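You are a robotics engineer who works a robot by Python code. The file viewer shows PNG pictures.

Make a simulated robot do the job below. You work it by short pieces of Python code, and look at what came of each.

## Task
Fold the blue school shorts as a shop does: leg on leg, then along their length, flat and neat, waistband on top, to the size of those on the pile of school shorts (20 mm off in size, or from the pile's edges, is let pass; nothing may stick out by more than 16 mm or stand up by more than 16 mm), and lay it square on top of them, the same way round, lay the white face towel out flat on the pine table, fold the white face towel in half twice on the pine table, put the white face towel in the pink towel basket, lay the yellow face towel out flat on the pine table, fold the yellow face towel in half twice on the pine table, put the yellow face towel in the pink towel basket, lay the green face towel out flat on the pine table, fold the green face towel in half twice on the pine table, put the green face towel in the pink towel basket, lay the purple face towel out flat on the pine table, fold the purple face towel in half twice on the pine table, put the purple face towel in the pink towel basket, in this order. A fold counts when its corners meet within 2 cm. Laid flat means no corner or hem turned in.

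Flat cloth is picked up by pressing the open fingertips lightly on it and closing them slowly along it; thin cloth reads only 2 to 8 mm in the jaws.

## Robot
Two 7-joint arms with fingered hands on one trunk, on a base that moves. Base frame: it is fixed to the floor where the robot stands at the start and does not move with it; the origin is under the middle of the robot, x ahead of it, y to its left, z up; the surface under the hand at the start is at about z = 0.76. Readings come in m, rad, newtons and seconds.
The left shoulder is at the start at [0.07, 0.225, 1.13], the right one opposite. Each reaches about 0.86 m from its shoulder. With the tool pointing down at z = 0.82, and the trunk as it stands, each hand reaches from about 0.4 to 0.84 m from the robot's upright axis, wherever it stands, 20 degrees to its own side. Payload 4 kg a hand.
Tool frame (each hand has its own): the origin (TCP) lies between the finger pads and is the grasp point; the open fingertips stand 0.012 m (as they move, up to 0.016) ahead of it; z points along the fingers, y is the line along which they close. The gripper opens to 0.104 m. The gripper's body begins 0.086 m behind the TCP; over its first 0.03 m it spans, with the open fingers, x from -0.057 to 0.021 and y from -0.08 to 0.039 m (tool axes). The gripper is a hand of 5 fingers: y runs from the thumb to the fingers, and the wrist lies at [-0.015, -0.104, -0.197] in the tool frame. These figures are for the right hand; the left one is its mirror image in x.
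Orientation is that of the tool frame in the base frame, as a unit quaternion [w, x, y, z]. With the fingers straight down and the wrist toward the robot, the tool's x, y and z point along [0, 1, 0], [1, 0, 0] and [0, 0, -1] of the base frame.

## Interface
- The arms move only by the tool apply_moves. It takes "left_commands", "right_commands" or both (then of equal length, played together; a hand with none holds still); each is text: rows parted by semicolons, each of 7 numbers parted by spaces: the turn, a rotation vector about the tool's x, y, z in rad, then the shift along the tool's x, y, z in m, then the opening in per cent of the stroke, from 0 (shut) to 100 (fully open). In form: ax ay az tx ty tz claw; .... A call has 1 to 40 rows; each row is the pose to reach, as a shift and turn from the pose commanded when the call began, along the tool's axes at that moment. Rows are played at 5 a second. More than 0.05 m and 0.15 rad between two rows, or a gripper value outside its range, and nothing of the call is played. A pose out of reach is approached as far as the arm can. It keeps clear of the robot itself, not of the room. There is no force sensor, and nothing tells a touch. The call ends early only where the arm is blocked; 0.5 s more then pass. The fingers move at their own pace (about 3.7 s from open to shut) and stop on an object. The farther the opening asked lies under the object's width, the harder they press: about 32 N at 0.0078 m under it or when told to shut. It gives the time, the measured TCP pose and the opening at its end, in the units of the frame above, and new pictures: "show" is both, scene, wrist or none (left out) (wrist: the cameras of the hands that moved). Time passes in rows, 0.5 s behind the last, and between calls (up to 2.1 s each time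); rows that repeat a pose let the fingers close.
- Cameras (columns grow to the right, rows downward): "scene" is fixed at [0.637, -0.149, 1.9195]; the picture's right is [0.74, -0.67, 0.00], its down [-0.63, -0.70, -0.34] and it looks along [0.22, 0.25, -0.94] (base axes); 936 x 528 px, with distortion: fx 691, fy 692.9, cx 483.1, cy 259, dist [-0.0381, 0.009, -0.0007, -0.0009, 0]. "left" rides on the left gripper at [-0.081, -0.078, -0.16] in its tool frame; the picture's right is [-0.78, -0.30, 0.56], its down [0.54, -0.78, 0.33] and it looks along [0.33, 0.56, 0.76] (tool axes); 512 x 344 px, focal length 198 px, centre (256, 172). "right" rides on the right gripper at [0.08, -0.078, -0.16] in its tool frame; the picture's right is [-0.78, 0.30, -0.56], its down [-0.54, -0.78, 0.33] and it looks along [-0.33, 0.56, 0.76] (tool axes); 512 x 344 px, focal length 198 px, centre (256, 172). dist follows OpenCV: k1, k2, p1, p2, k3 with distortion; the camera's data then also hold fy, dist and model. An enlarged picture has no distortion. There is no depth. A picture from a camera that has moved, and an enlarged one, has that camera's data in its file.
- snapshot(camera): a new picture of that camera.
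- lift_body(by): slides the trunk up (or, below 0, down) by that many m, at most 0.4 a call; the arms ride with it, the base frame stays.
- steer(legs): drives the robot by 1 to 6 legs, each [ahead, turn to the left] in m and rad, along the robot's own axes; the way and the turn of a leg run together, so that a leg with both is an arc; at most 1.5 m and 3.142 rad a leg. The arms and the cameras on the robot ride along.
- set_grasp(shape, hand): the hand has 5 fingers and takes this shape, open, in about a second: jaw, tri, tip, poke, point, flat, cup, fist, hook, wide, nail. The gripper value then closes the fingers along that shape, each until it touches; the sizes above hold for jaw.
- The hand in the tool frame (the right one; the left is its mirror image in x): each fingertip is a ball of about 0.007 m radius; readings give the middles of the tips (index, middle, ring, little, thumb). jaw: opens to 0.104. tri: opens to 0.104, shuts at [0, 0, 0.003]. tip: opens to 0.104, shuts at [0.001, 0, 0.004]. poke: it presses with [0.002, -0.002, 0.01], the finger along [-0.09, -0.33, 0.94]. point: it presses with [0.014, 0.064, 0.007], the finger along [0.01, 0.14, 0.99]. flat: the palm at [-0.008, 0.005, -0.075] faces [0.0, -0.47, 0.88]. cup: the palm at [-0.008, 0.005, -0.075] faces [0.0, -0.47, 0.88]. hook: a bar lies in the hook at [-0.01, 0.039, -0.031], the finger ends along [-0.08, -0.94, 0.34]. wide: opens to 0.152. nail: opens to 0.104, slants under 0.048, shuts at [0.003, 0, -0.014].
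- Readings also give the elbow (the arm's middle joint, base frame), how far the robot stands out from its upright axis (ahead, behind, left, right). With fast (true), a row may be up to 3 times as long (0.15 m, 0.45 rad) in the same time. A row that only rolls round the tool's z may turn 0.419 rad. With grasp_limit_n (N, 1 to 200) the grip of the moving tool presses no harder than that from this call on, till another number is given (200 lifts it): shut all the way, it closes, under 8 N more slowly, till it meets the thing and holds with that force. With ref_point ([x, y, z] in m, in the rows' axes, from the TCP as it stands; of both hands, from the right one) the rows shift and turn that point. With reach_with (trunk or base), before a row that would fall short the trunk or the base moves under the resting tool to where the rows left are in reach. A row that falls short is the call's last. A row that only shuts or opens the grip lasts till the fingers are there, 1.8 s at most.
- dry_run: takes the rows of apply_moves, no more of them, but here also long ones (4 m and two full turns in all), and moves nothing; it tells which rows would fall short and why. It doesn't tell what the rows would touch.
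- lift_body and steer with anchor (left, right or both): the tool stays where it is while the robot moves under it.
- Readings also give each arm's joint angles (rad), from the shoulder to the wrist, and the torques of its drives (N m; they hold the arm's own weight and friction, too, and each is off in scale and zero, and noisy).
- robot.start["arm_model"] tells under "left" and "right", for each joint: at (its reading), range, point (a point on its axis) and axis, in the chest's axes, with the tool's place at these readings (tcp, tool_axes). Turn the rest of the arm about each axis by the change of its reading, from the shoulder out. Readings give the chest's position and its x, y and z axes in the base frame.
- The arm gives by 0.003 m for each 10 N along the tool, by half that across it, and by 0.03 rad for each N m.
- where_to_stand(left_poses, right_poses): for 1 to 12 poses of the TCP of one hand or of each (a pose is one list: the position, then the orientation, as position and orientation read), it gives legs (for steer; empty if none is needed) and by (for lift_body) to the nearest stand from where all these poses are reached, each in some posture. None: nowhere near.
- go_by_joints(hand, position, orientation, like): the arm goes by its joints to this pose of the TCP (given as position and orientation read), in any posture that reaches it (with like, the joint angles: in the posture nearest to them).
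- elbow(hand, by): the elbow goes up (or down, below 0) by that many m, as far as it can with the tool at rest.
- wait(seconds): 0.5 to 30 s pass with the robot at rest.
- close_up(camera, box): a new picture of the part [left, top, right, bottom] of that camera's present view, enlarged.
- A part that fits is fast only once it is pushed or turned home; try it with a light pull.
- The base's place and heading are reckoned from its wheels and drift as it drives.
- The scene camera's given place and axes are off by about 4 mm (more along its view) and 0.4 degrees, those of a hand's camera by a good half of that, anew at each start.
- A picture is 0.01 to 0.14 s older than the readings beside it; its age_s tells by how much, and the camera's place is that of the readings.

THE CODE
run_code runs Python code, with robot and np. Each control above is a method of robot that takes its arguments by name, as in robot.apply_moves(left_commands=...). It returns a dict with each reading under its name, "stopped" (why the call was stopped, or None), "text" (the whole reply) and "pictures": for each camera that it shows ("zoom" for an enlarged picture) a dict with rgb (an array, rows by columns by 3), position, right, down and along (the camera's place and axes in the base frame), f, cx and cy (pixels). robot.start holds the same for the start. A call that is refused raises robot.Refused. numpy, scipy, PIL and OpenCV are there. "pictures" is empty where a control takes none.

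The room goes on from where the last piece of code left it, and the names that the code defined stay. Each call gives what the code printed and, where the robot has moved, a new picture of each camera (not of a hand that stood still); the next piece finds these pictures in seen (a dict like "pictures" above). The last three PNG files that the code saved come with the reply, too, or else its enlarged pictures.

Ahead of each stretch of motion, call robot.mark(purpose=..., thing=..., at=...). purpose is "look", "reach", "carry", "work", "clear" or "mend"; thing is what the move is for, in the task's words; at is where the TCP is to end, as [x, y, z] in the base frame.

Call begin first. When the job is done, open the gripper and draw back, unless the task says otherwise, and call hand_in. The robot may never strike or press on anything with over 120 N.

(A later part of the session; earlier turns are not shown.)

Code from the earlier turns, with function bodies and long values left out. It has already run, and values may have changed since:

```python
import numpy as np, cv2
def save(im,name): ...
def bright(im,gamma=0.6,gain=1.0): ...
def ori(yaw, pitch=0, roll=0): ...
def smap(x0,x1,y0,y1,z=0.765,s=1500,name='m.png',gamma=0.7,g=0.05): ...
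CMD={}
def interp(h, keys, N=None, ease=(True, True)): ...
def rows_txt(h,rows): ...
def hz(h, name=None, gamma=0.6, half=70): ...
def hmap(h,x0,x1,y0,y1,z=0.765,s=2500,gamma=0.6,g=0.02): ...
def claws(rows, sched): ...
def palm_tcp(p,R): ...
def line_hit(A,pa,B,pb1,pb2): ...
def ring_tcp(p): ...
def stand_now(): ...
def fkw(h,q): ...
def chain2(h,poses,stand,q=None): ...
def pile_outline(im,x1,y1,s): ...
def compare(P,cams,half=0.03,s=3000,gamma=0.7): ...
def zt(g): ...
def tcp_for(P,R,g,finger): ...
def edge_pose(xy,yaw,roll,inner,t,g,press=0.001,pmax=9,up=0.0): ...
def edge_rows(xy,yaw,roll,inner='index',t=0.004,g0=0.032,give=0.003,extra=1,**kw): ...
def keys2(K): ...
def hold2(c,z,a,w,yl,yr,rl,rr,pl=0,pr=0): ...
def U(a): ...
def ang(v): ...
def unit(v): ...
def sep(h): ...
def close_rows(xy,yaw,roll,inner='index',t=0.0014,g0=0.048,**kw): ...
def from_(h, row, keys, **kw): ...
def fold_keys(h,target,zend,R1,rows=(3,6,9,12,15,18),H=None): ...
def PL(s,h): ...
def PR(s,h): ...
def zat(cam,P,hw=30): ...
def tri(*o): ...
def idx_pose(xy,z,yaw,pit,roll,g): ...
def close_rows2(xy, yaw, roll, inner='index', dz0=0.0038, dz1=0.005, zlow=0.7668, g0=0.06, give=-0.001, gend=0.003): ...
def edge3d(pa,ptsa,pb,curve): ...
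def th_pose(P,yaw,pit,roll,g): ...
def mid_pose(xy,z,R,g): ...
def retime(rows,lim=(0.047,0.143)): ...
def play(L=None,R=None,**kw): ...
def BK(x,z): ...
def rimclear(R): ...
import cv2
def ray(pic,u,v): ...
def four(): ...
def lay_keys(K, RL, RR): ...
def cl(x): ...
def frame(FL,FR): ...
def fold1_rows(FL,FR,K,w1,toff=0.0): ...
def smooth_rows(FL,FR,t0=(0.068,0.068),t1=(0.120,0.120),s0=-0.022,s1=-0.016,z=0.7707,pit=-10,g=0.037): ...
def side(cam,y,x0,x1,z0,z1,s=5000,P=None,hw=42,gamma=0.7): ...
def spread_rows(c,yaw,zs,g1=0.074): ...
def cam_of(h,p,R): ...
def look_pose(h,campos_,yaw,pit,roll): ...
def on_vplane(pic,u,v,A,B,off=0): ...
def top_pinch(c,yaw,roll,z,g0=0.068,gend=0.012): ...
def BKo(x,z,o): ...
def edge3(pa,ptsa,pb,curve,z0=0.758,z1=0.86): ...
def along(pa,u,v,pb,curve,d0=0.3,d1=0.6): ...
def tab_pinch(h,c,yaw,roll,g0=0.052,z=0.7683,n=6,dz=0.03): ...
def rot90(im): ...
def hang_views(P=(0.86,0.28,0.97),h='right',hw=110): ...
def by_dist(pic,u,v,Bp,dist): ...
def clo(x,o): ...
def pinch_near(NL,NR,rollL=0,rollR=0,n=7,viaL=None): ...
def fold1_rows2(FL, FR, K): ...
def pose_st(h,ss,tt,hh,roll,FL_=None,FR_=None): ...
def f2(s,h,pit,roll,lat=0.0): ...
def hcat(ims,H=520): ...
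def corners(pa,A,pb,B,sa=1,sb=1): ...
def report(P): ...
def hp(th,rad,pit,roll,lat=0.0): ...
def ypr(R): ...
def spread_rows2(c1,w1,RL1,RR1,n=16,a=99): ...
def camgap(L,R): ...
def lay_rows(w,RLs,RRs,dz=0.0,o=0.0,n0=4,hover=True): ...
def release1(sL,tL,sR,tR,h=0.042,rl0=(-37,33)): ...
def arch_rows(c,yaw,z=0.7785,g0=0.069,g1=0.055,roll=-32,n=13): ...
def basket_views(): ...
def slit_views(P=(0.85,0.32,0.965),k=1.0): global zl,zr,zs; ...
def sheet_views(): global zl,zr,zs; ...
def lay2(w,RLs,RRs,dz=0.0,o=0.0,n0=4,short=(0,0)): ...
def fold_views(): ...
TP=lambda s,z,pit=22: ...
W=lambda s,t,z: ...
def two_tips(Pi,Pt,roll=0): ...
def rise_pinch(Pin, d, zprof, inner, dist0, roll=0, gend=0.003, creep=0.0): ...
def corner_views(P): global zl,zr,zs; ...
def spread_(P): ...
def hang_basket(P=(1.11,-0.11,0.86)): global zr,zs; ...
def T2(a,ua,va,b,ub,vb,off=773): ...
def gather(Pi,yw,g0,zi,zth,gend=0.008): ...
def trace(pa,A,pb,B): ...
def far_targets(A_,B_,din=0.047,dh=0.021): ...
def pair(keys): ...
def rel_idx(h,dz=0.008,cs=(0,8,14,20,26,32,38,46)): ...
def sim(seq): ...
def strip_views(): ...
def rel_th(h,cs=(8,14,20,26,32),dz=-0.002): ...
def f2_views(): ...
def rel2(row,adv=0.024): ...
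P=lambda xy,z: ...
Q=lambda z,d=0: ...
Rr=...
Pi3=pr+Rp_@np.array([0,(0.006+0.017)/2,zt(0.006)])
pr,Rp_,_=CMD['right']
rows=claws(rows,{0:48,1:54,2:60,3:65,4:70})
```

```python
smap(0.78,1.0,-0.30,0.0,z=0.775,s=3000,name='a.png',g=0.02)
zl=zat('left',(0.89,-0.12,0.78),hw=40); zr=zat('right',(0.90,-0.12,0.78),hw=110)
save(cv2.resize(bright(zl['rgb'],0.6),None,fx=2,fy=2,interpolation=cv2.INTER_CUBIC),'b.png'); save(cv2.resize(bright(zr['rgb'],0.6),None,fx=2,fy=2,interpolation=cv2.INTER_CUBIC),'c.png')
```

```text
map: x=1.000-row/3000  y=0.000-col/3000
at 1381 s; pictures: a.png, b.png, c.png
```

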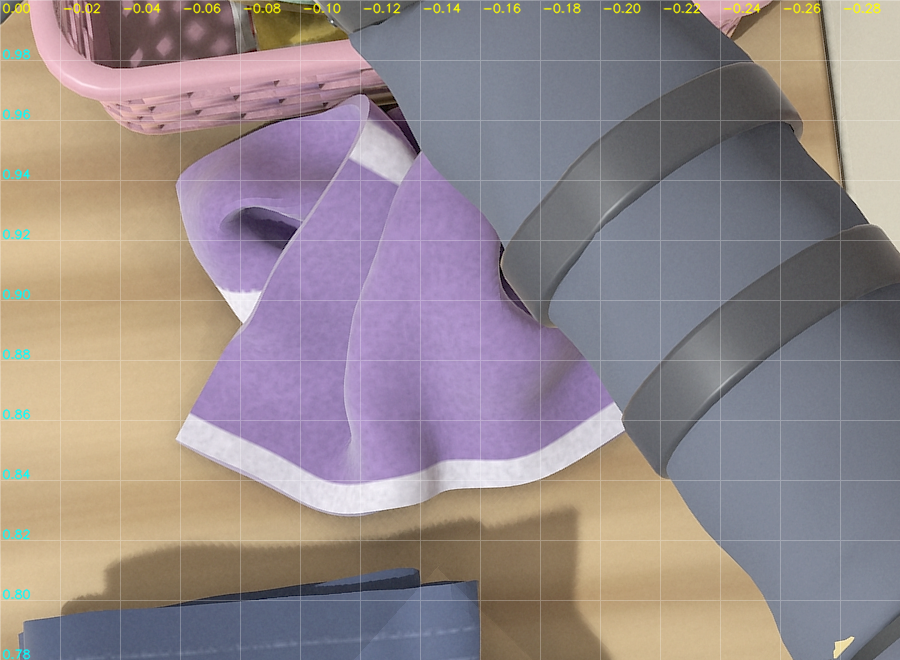

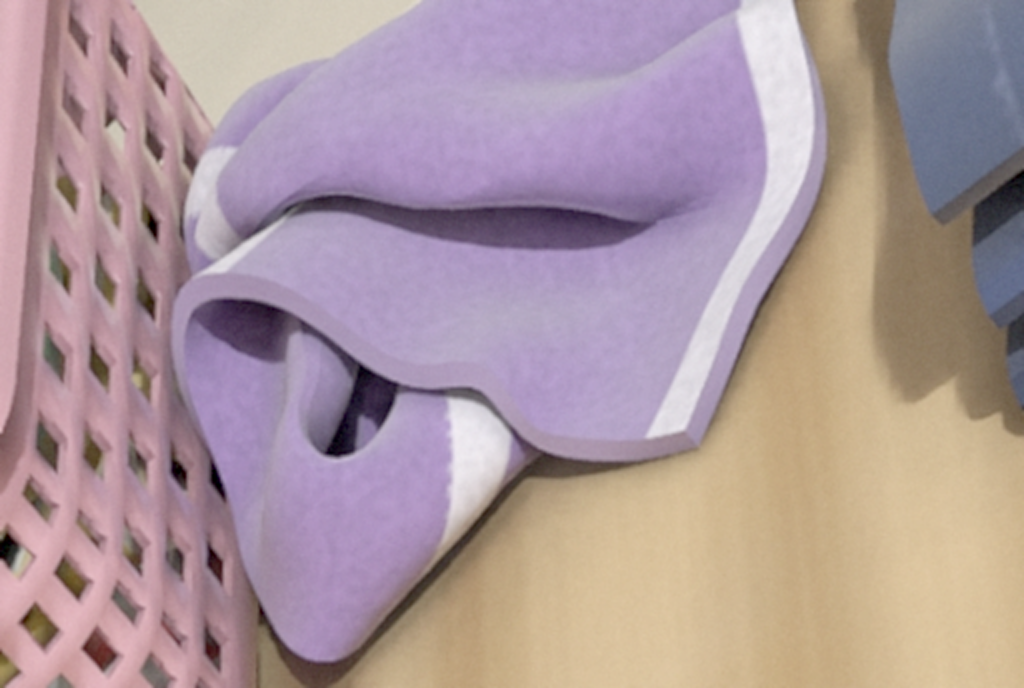

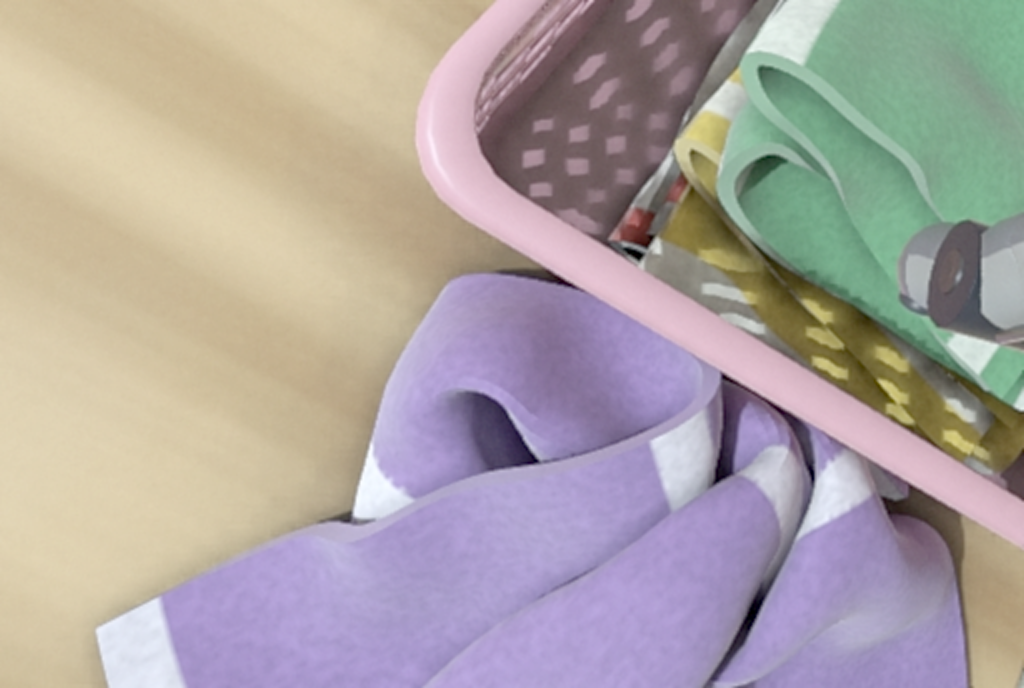

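```python
xl=np.array([0.854,-0.108]); yl_=-98
pl,Rl_=edge_pose(xl,yl_,12,'index',0.0014,0.048)
Lr=interp('left',[(7,[0.835,0.17,0.895],ori(-78,5,10),52),(16,pl+[0,0.004,0.05],Rl_,46)]); Lr=claws(Lr,{0:60,5:53,6:46})
Rr=interp('right',[(5,[0.97,-0.17,0.965],ori(35,3,0),70),(14,[0.86,-0.28,0.97],ori(66,3,0),46)]); Rr=claws(Rr,{0:70,5:64,6:58,7:52,8:46})
print(camgap(Lr,Rr))
robot.mark(purpose='reach',thing='purple face towel',at=list(pl))
play(L=Lr,R=Rr)
smap(0.93,1.21,-0.29,0.03,z=0.825,s=2500,name='a.png',g=0.02)
save(hcat([hmap('left',0.79,0.95,-0.17,-0.01,z=0.765,s=3200),hmap('right',0.80,1.0,-0.32,-0.10,z=0.765,s=2600)]),'b.png')
```

```text
(np.float64(0.386), np.float64(0.386))
t 1384.8 stopped: None chest z 1.1332 
   left [ 0.8573 -0.0719  0.8198] err [-0.6 -0.2 -1. ] rot 0.007 gap 0.0479 q [ 1.31 -0.32 -1.5   0.66  1.77 -0.94 -1.13]
   right [ 0.8591 -0.2797  0.9698] err [-0.9  0.3 -0.2] rot 0.005 gap 0.0469 q [ 1.53  1.36 -1.43  1.37  2.14 -1.29 -1.04]
map: x=1.210-row/2500  y=0.030-col/2500
at 1385 s; pictures: scene, right, left, a.png, b.png
```

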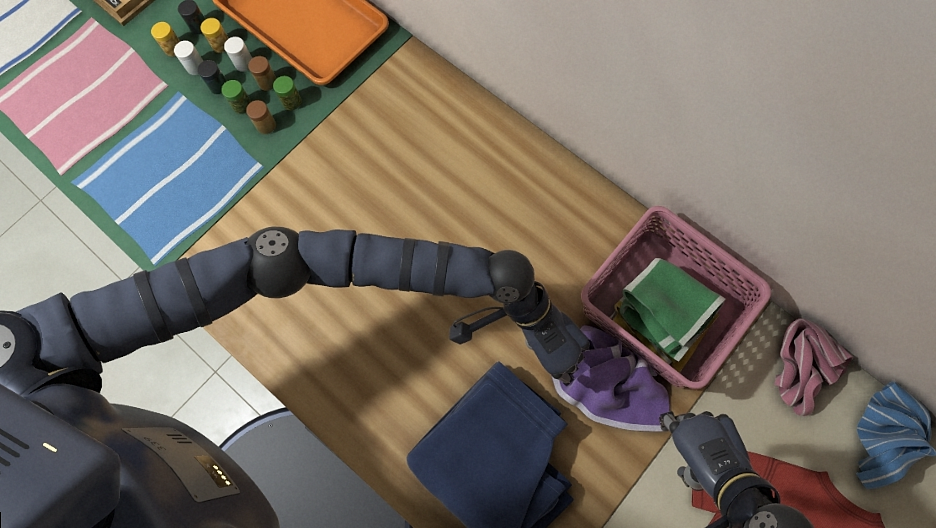

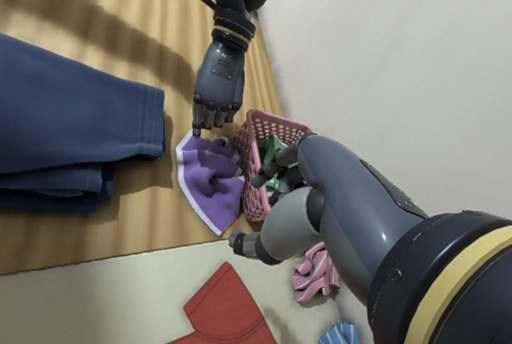

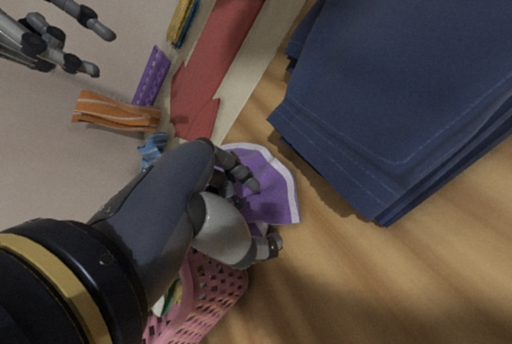

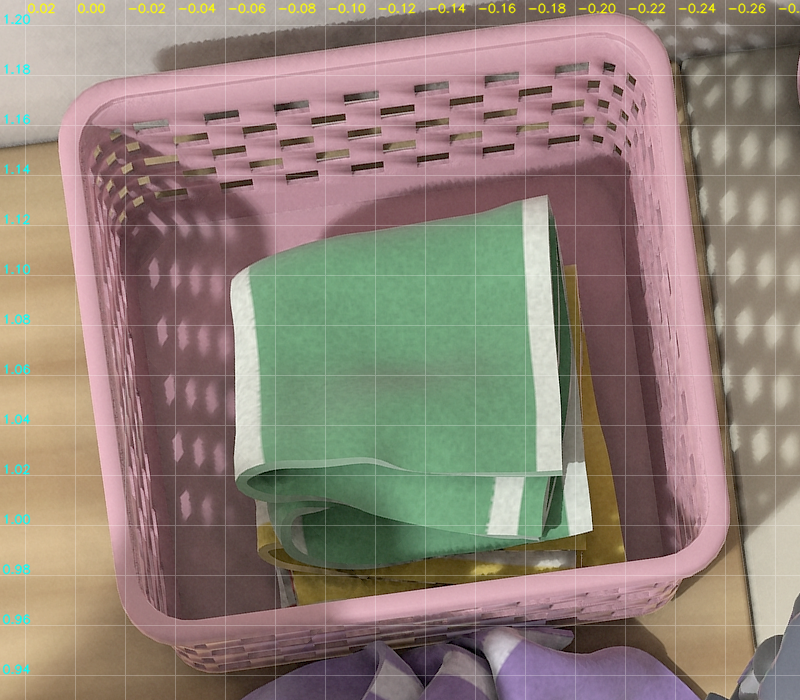

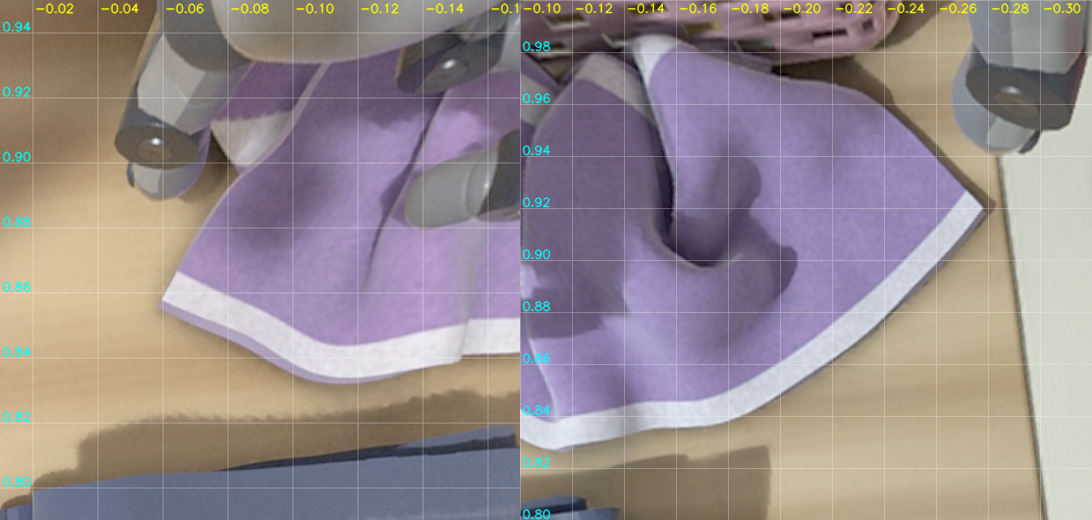

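```python
xl=np.array([0.855,-0.107]); yl_=-100
p0,Rm=edge_pose(xl,yl_,12,'index',0.0014,0.048)
A=[(a_,b_,46) for a_,b_,_ in interp('left',[(3,p0+[0,0,0.016],Rm,46),(6,p0,Rm,46)])]; C=close_rows(xl,yl_,12)
Lr=A+C+from_('left',C[-1],[(4,C[-1][0]+[0,0.012,0.03],None,0)])
play(L=Lr,grasp_limit_n=12); print(sep('left'))
save(hcat([hz('left',half=110),bright(zat('right',(0.86,-0.1,0.79),hw=45)['rgb'],0.7)]),'c.png')
```

```text
DRY: left hand would fall short: row 2, 3, 4, 5, 6, 7, 8, 9, 10, 11, 12, 13, 14, 15, 16, 17, 18, 19, 20 (row 2: the arm would meet the robot's body; short by 0.005 m and 0.0 rad; the last pose is in reach with the trunk moved by -0.05 m; with reach_with the robot looks for a place from which the rows are in reach)
Traceback (most recent call last):
  File "code551", line 6, in <module>
    play(L=Lr,grasp_limit_n=12); print(sep('left'))
    ~~~~^^^^^^^^^^^^^^^^^^^^^^^
  File "code168", line 22, in play
    return _play0(rows.get('left'),rows.get('right'),**kw)
  File "code29", line 20, in play
    if not ok: raise RuntimeError('not in reach; nothing moved')
               ^^^^^^^^^^^^^^^^^^^^^^^^^^^^^^^^^^^^^^^^^^^^^^^^^
RuntimeError: not in reach; nothing moved
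at 1385 s; pictures: scene
```

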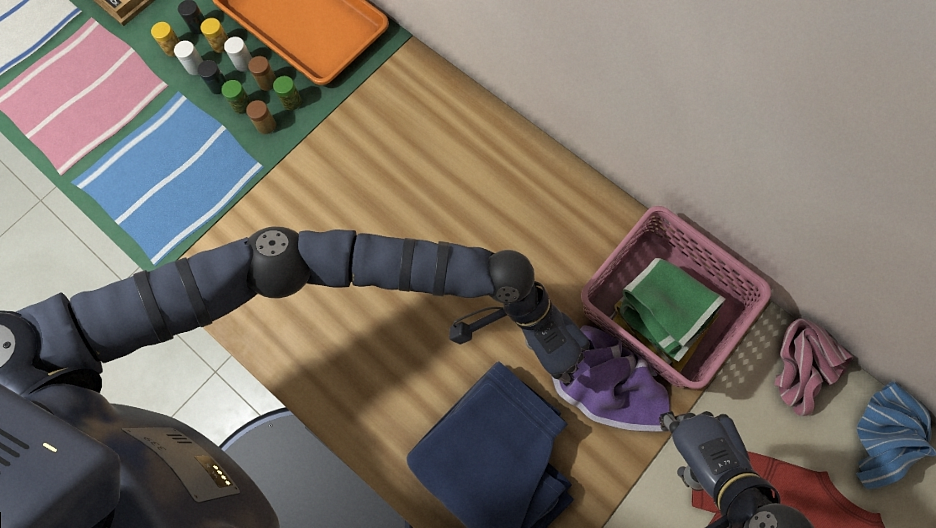

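```python
def mk(xl,yl_,rl):
    p0,Rm=edge_pose(xl,yl_,rl,'index',0.0014,0.048)
    A=[(a_,b_,46) for a_,b_,_ in interp('left',[(4,p0+[0,0,0.016],Rm,46),(7,p0,Rm,46)])]; C=close_rows(xl,yl_,rl)
    return A+C+from_('left',C[-1],[(4,C[-1][0]+[0,0.012,0.03],None,0)])
for yl_,rl in [(-100,22),(-100,28),(-92,26),(-108,24)]:
    Lr=mk(xl,yl_,rl); r=robot.dry_run(left_commands=rows_txt('left',Lr)); print(yl_,rl,'every row is in reach' in r['text'], cam_of('left',Lr[-5][0],Lr[-5][1])['position'].round(3))
```

```text
-100 22 True [0.738 0.005 0.89 ]
-100 28 True [0.726 0.007 0.875]
-92 26 True [ 0.715 -0.012  0.88 ]
-108 24 True [0.75  0.022 0.885]
at 1385 s; pictures: scene
```

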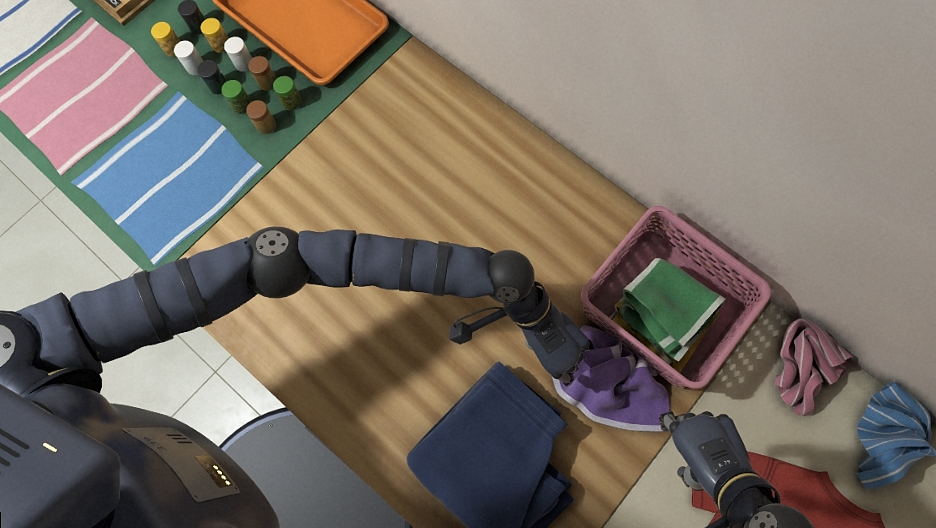

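```python
Lr=mk(xl,-102,22)
play(L=Lr,grasp_limit_n=12); print(sep('left'))
save(hcat([hz('left',half=110),bright(zat('right',(0.86,-0.1,0.79),hw=45)['rgb'],0.7)]),'c.png')
```

```text
t 1389.5 stopped: None chest z 1.1329 
   left [ 0.8551 -0.0868  0.802 ] err [-0.1 -0.6 -0.9] rot 0.002 gap 0.0000 q [ 1.26 -0.26 -1.56  0.81  1.69 -0.76 -1.18]
0.01561569723067145
at 1389 s; pictures: scene, left, c.png
```

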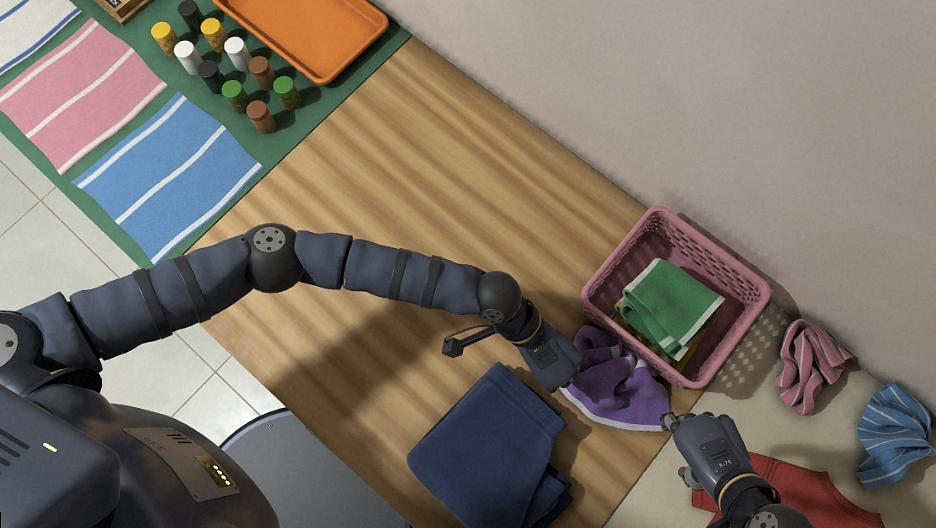

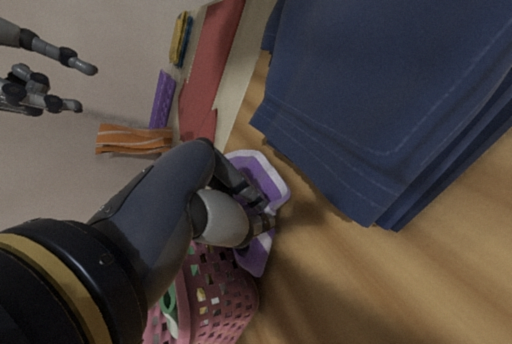

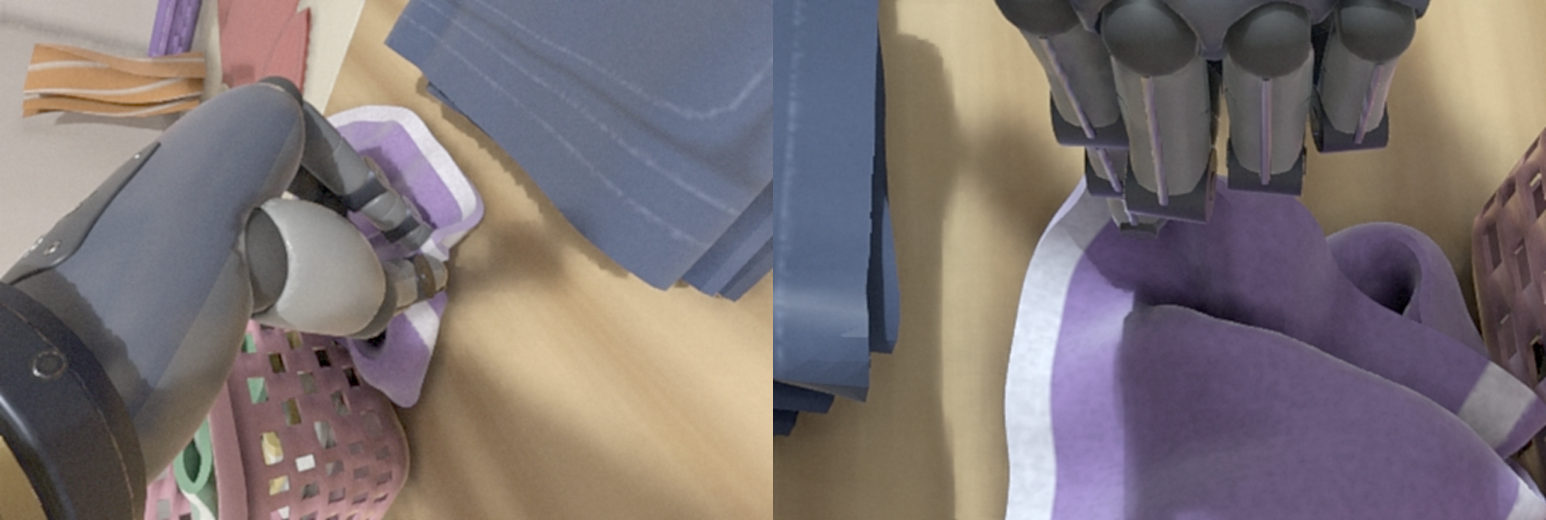

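```python
Lr=interp('left',[(6,[0.868,0.02,0.806],ori(-98,1,18),0),(14,[0.868,0.20,0.803],ori(-92,1,10),0),(22,[0.835,0.365,0.80],ori(-85,1,4),0)])
Rr=interp('right',[(5,None,None,46),(22,[0.82,0.0,0.92],ori(80,6,0),46)])
print(camgap(Lr,Rr))
robot.mark(purpose='work',thing='purple face towel',at=list(Lr[-1][0]))
play(L=Lr,R=Rr); print(sep('left'))
smap(0.68,1.08,-0.04,0.44,z=0.768,s=1900,name='a.png',g=0.02)
save(hmap('right',0.70,1.0,0.0,0.34,z=0.766,s=2200),'b.png')
```

```text
(np.float64(0.408), np.float64(0.53))
t 1394.4 stopped: None chest z 1.1331 
   left [0.8343 0.3644 0.8001] err [-0.7 -0.6  0.1] rot 0.003 gap 0.0000 q [ 1.24  0.69 -1.42  1.18  2.   -1.13 -1.36]
   right [0.8193 0.0001 0.9202] err [-0.7  0.1  0.2] rot 0.008 gap 0.0469 q [ 1.5   1.02 -1.57  1.79  1.94 -0.88 -0.62]
0.01561569723067145
map: x=1.080-row/1900  y=0.440-col/1900
at 1394 s; pictures: scene, right, left, a.png, b.png
```

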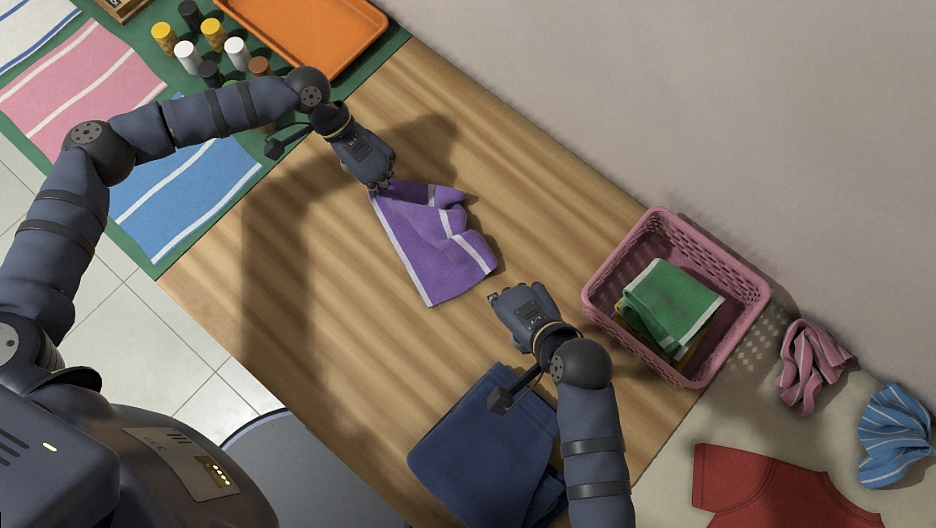

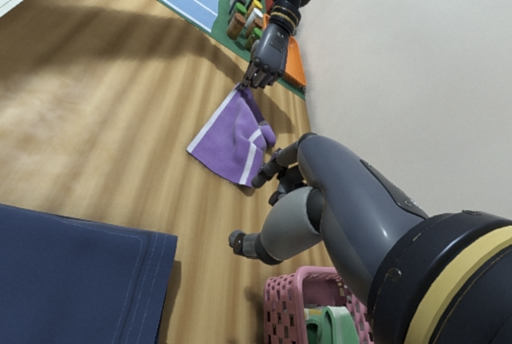

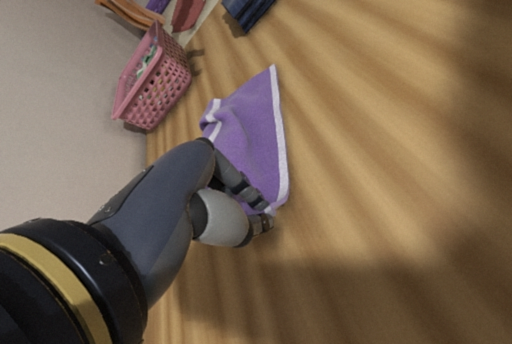

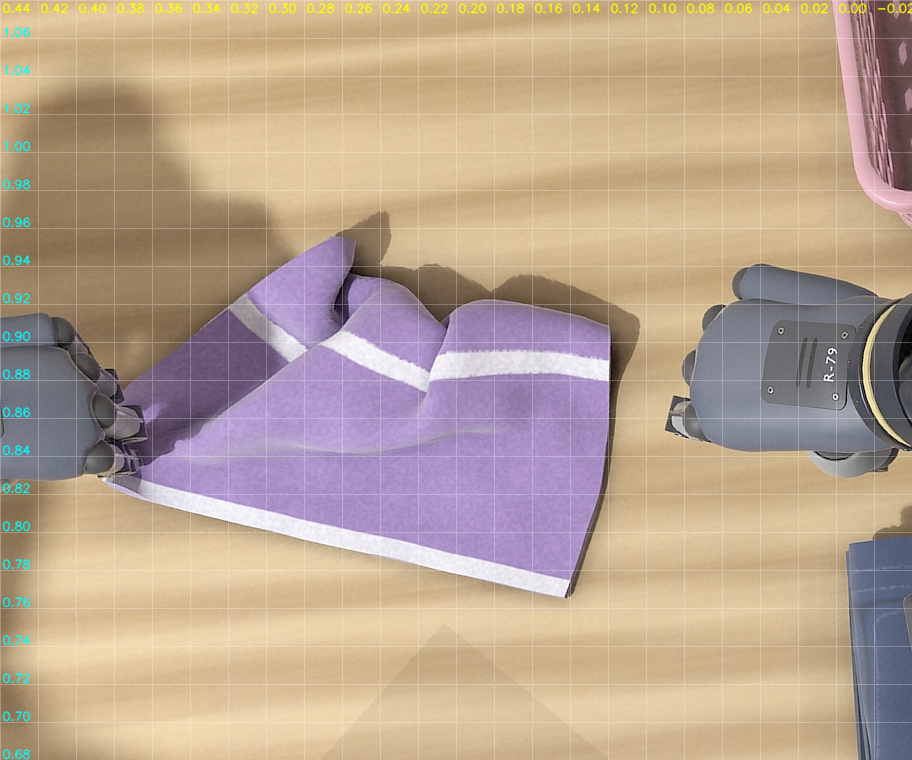

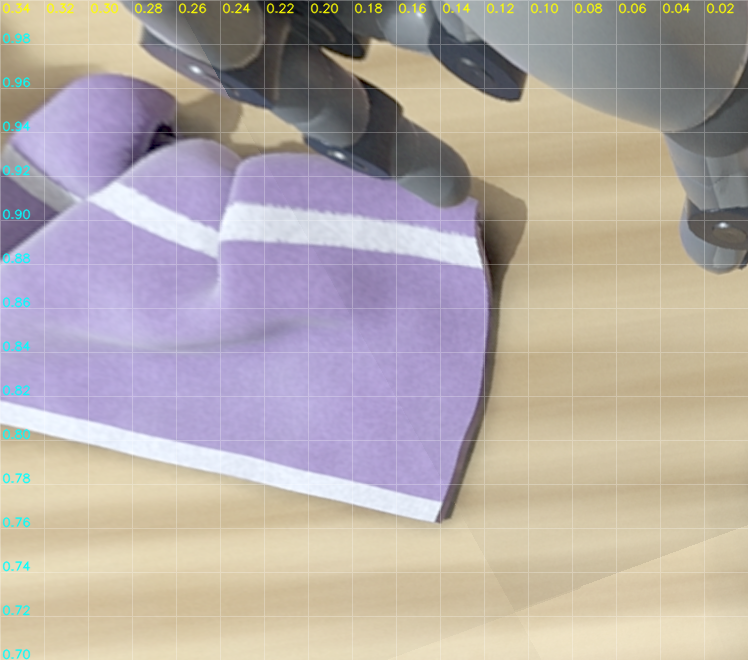

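```python
xr=np.array([0.797,0.1835]); p0,Rm=edge_pose(xr,63,0,'index',0.0014,0.048)
A=[(a_,b_,46) for a_,b_,_ in interp('right',[(7,p0+[0,-0.008,0.035],Rm,46),(9,p0+[0,0,0.014],Rm,46),(12,p0,Rm,46)])]; C=close_rows(xr,63,0)
Rr=A+C+from_('right',C[-1],[(4,C[-1][0]+[0.006,0,0.03],None,0)])
robot.mark(purpose='reach',thing='purple face towel',at=list(p0))
play(R=Rr,grasp_limit_n=12); print(sep('right'), np.linalg.norm(CMD['left'][0]-CMD['right'][0]))
save(hcat([hz('left',half=110),hz('right',half=110)]),'c.png')
```

```text
t 1400.1 stopped: None chest z 1.1345 
   right [0.7982 0.1763 0.8035] err [-0.9  0.5  0.3] rot 0.002 gap 0.0000 q [ 1.39  0.52 -1.76  1.72  1.07 -0.7   0.47]
0.016115210206509873 0.19259840488994334
at 1400 s; pictures: scene, right, c.png
```

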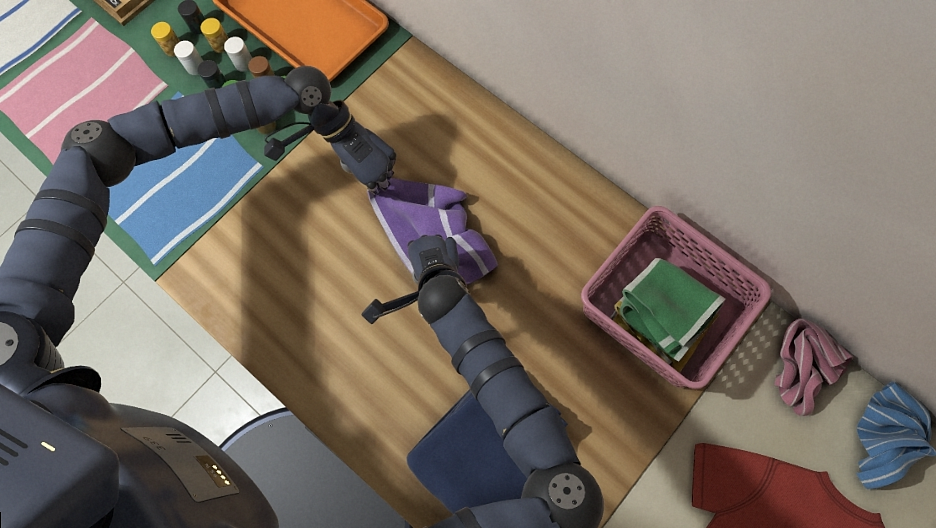

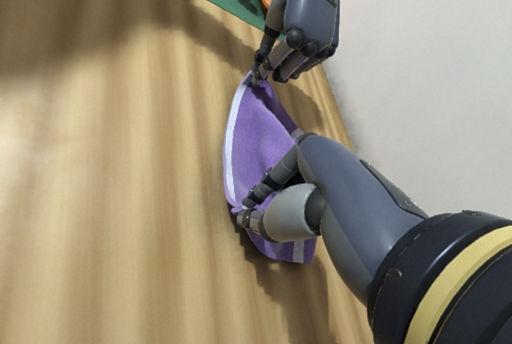

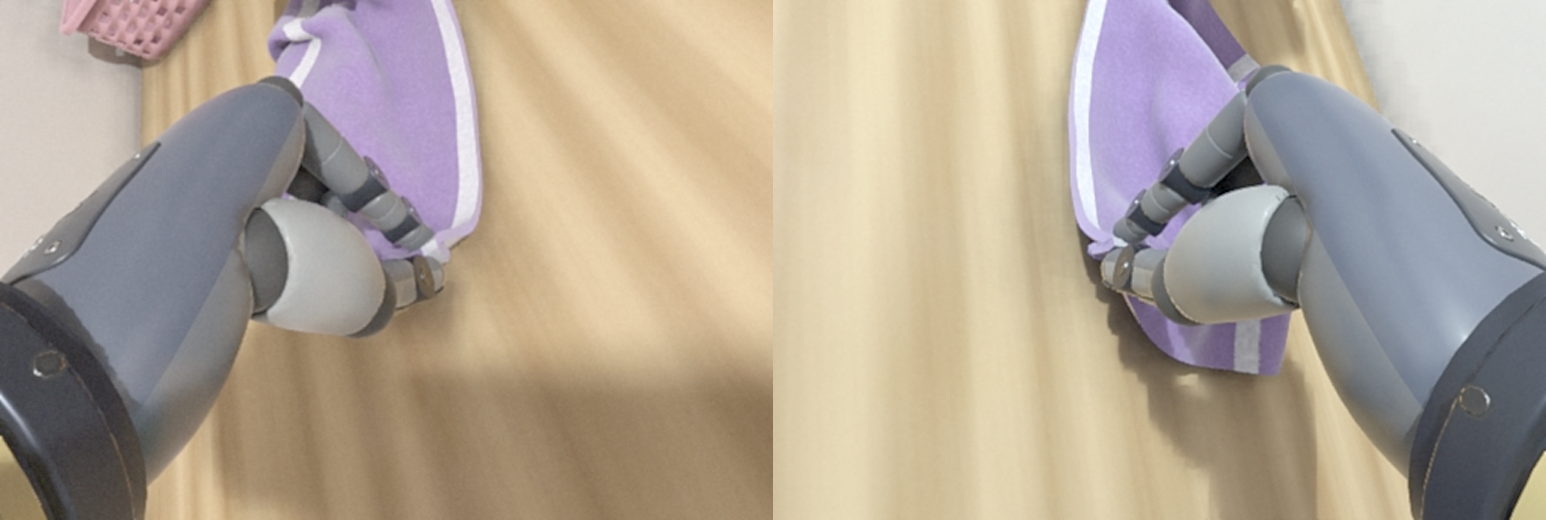

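```python
keys=[(7,(0.835,0.266),0.90,86,0.195,(12,1,0),(-15,1,0)),(17,cl(0.868),1.045,99,0.199,(12,0,-8),(-14,0,8))]
Lr,Rr=pair(keys); print(camgap(Lr,Rr))
robot.mark(purpose='work',thing='purple face towel',at=list(Lr[-1][0]))
play(L=Lr,R=Rr); print(sep('left'),sep('right'))
zl=zat('left',(0.89,0.30,0.90),hw=100); zr=zat('right',(0.91,0.20,0.90),hw=100)
save(hcat([bright(zl['rgb'],0.6),bright(zr['rgb'],0.6)]),'a.png'); save(bright(zat('scene',(0.89,0.27,0.92),hw=100)['rgb'],0.6),'b.png')
```

```text
(np.float64(0.302), np.float64(0.325))
t 1404.0 stopped: None chest z 1.1328 
   left [0.8524 0.3552 1.0448] err [-0.  -0.3 -0.2] rot 0.003 gap 0.0000 q [ 1.66  0.61 -1.38  1.07  2.09 -1.49 -0.8 ]
   right [0.8826 0.1593 1.0452] err [-1.   0.3  0.2] rot 0.003 gap 0.0000 q [ 1.7   0.36 -1.44  1.08  2.05 -1.31 -0.56]
0.01730028901492689 0.016115210206509873
at 1406 s; pictures: scene, right, left, a.png, b.png
```

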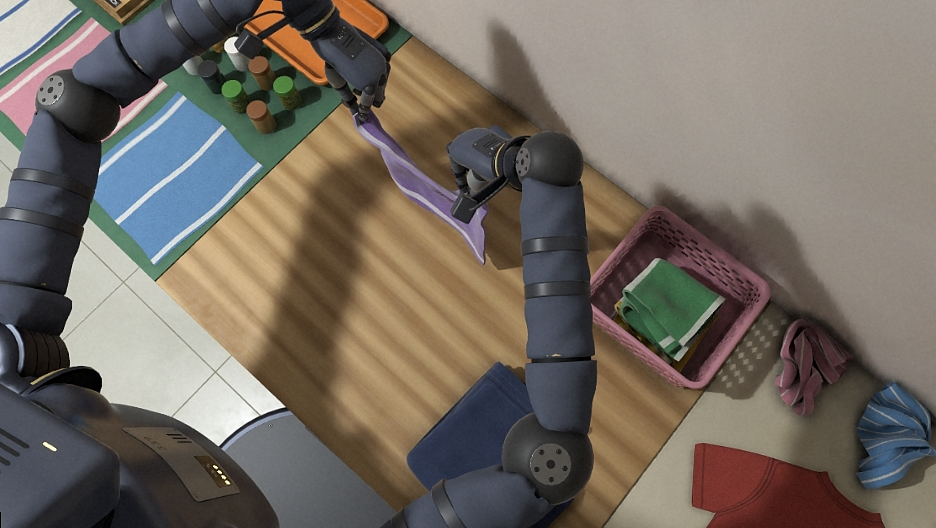

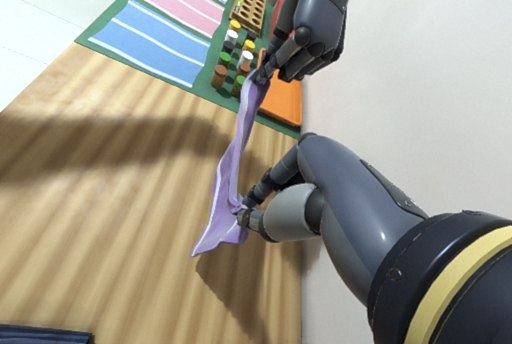

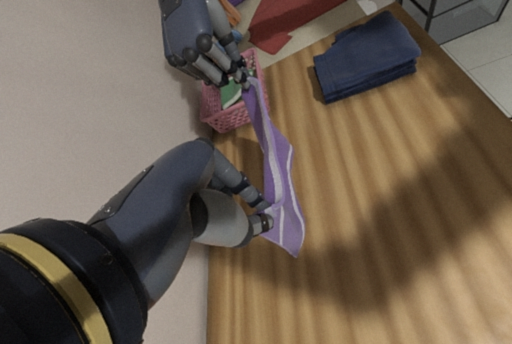

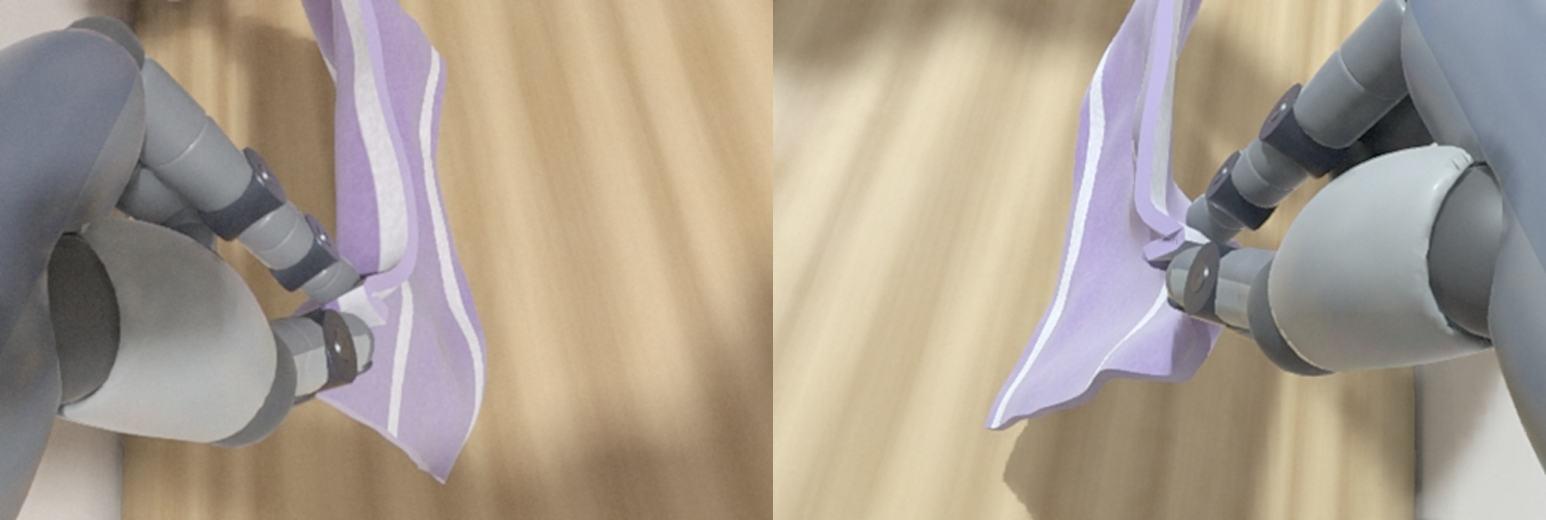

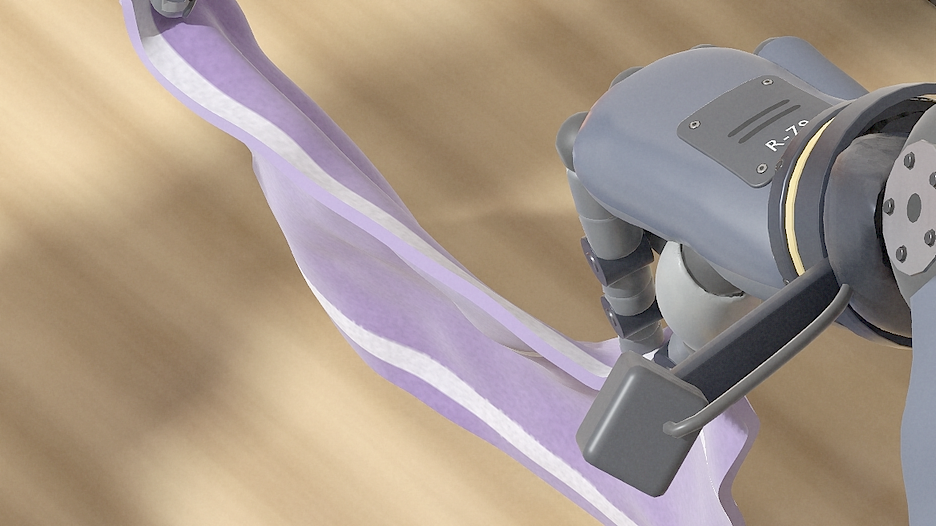

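```python
o=lambda f:((12+2*f,0,-8+4*f),(-14,0,8-8*f))
keys=[(4,cl(0.893),1.012,99,0.199,(12,0,-4),(-14,0,4)),(8,cl(0.853),0.982,99,0.199,*o(0.3)),(12,cl(0.788),0.936,99,0.199,*o(0.5)),(17,cl(0.702),0.868,99,0.199,*o(0.8)),(24,cl(0.622),0.802,99,0.199,*o(1))]
Lr,Rr=pair(keys)
robot.mark(purpose='work',thing='purple face towel',at=list(Lr[-1][0]))
play(L=Lr,R=Rr); print(sep('left'),sep('right'))
smap(0.54,0.94,0.04,0.44,z=0.765,s=2000,name='a.png',g=0.02)
save(hcat([hz('left',half=110),hz('right',half=110)]),'c.png')
```

```text
t 1411.0 stopped: None chest z 1.1326 
   left [0.6058 0.3163 0.8014] err [-0.6 -0.3 -0.6] rot 0.006 gap 0.0000 q [ 1.19  1.22 -1.63  2.2   1.57 -0.74 -0.47]
   right [0.636  0.1203 0.802 ] err [-1.6  0.2  0. ] rot 0.008 gap 0.0000 q [ 1.33  0.74 -1.79  2.21  1.02 -0.75  0.29]
0.01730028901492689 0.016115210206509873
map: x=0.940-row/2000  y=0.440-col/2000
at 1411 s; pictures: scene, right, left, a.png, c.png
```

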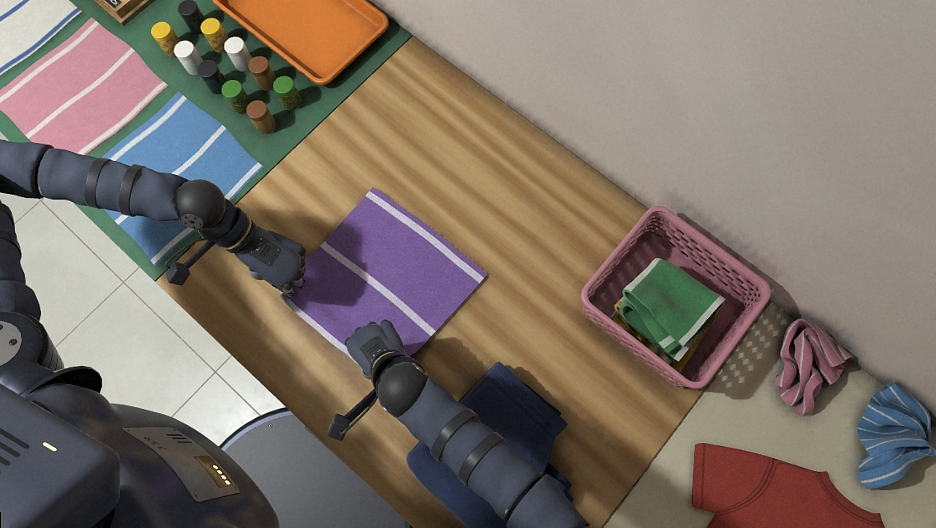

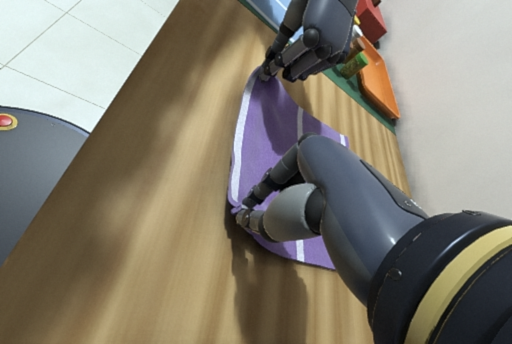

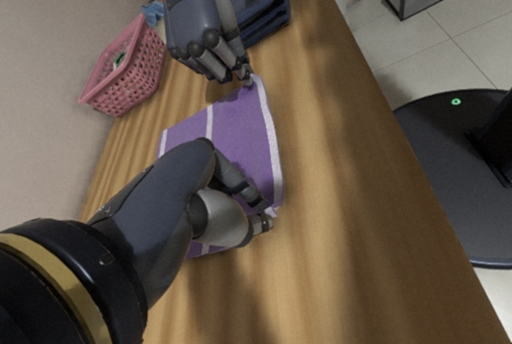

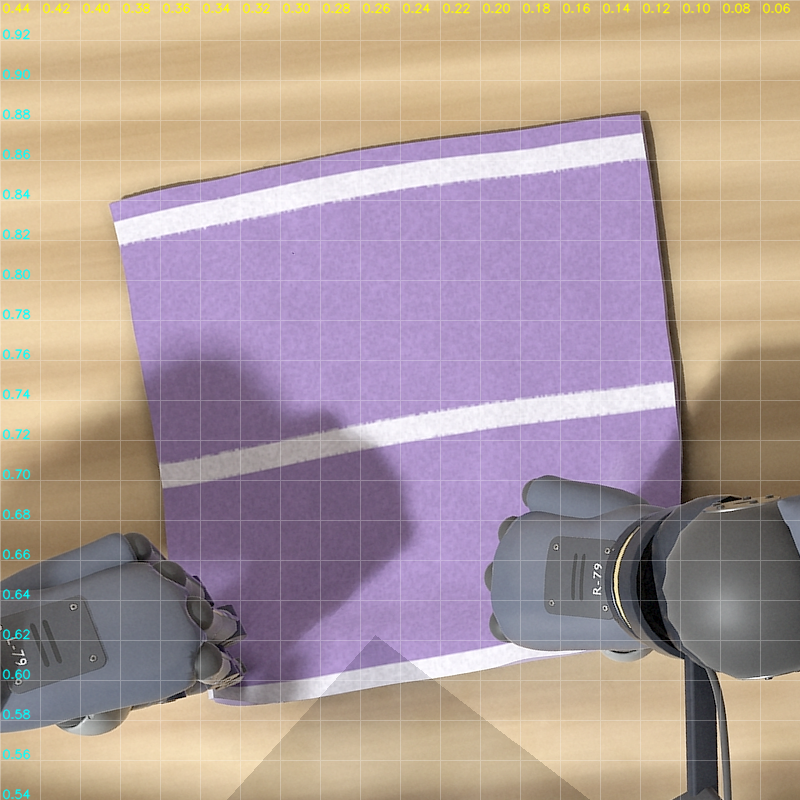

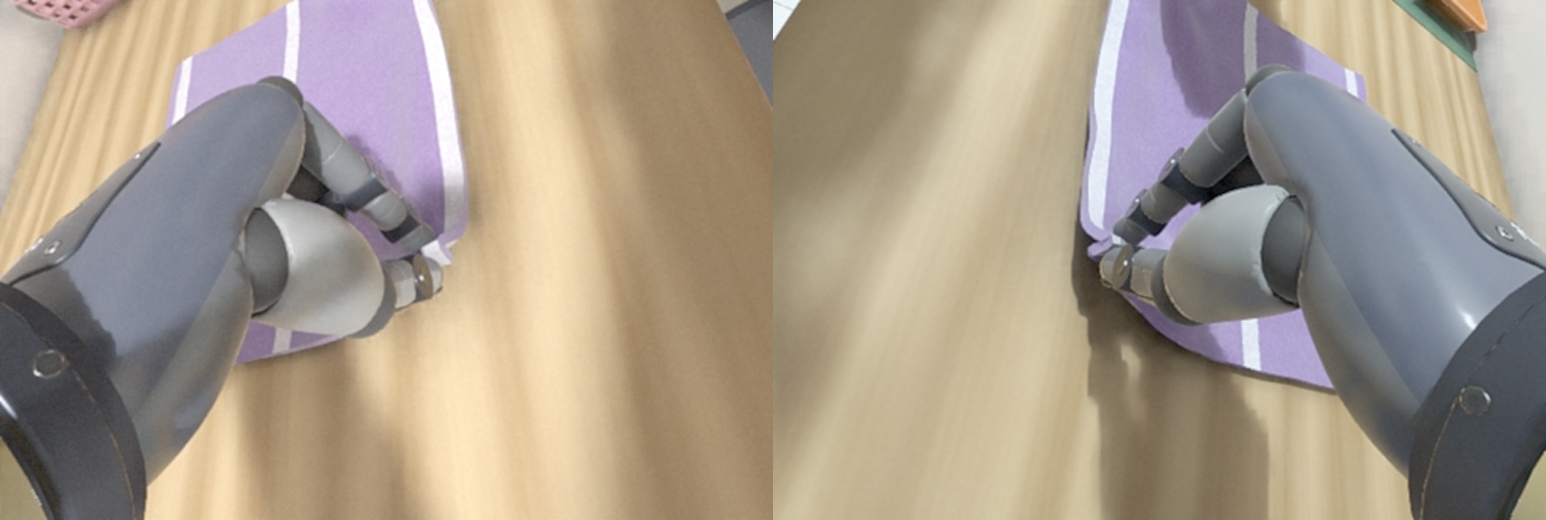

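```python
out={}
for h,sg in (('left',1),('right',-1)):
    A=rel_idx(h,dz=0.004); out[h]=A+from_(h,A[-1],[(6,A[-1][0]+np.r_[sg*0.012*U(99),0.05],None,46)])
robot.mark(purpose='clear',thing='purple face towel',at=list(out['left'][-1][0]))
play(L=out['left'],R=out['right'])
smap(0.54,0.94,0.02,0.44,z=0.765,s=2000,name='a.png',g=0.02)
save(hcat([hmap('left',0.54,0.72,0.24,0.42,z=0.765,s=2800),hmap('right',0.58,0.76,0.02,0.20,z=0.765,s=2800)]),'b.png')
```

```text
t 1414.3 stopped: None chest z 1.1325 
   left [0.5948 0.3483 0.8551] err [-0.9 -0.8  0.4] rot 0.006 gap 0.0467 q [ 1.27  1.36 -1.55  2.25  1.75 -0.86 -0.57]
   right [0.6369 0.0858 0.8551] err [-0.6 -0.1  0.4] rot 0.006 gap 0.0467 q [ 1.48  0.88 -1.78  2.32  1.22 -0.77  0.2 ]
map: x=0.940-row/2000  y=0.440-col/2000
at 1414 s; pictures: scene, right, left, a.png, b.png
```

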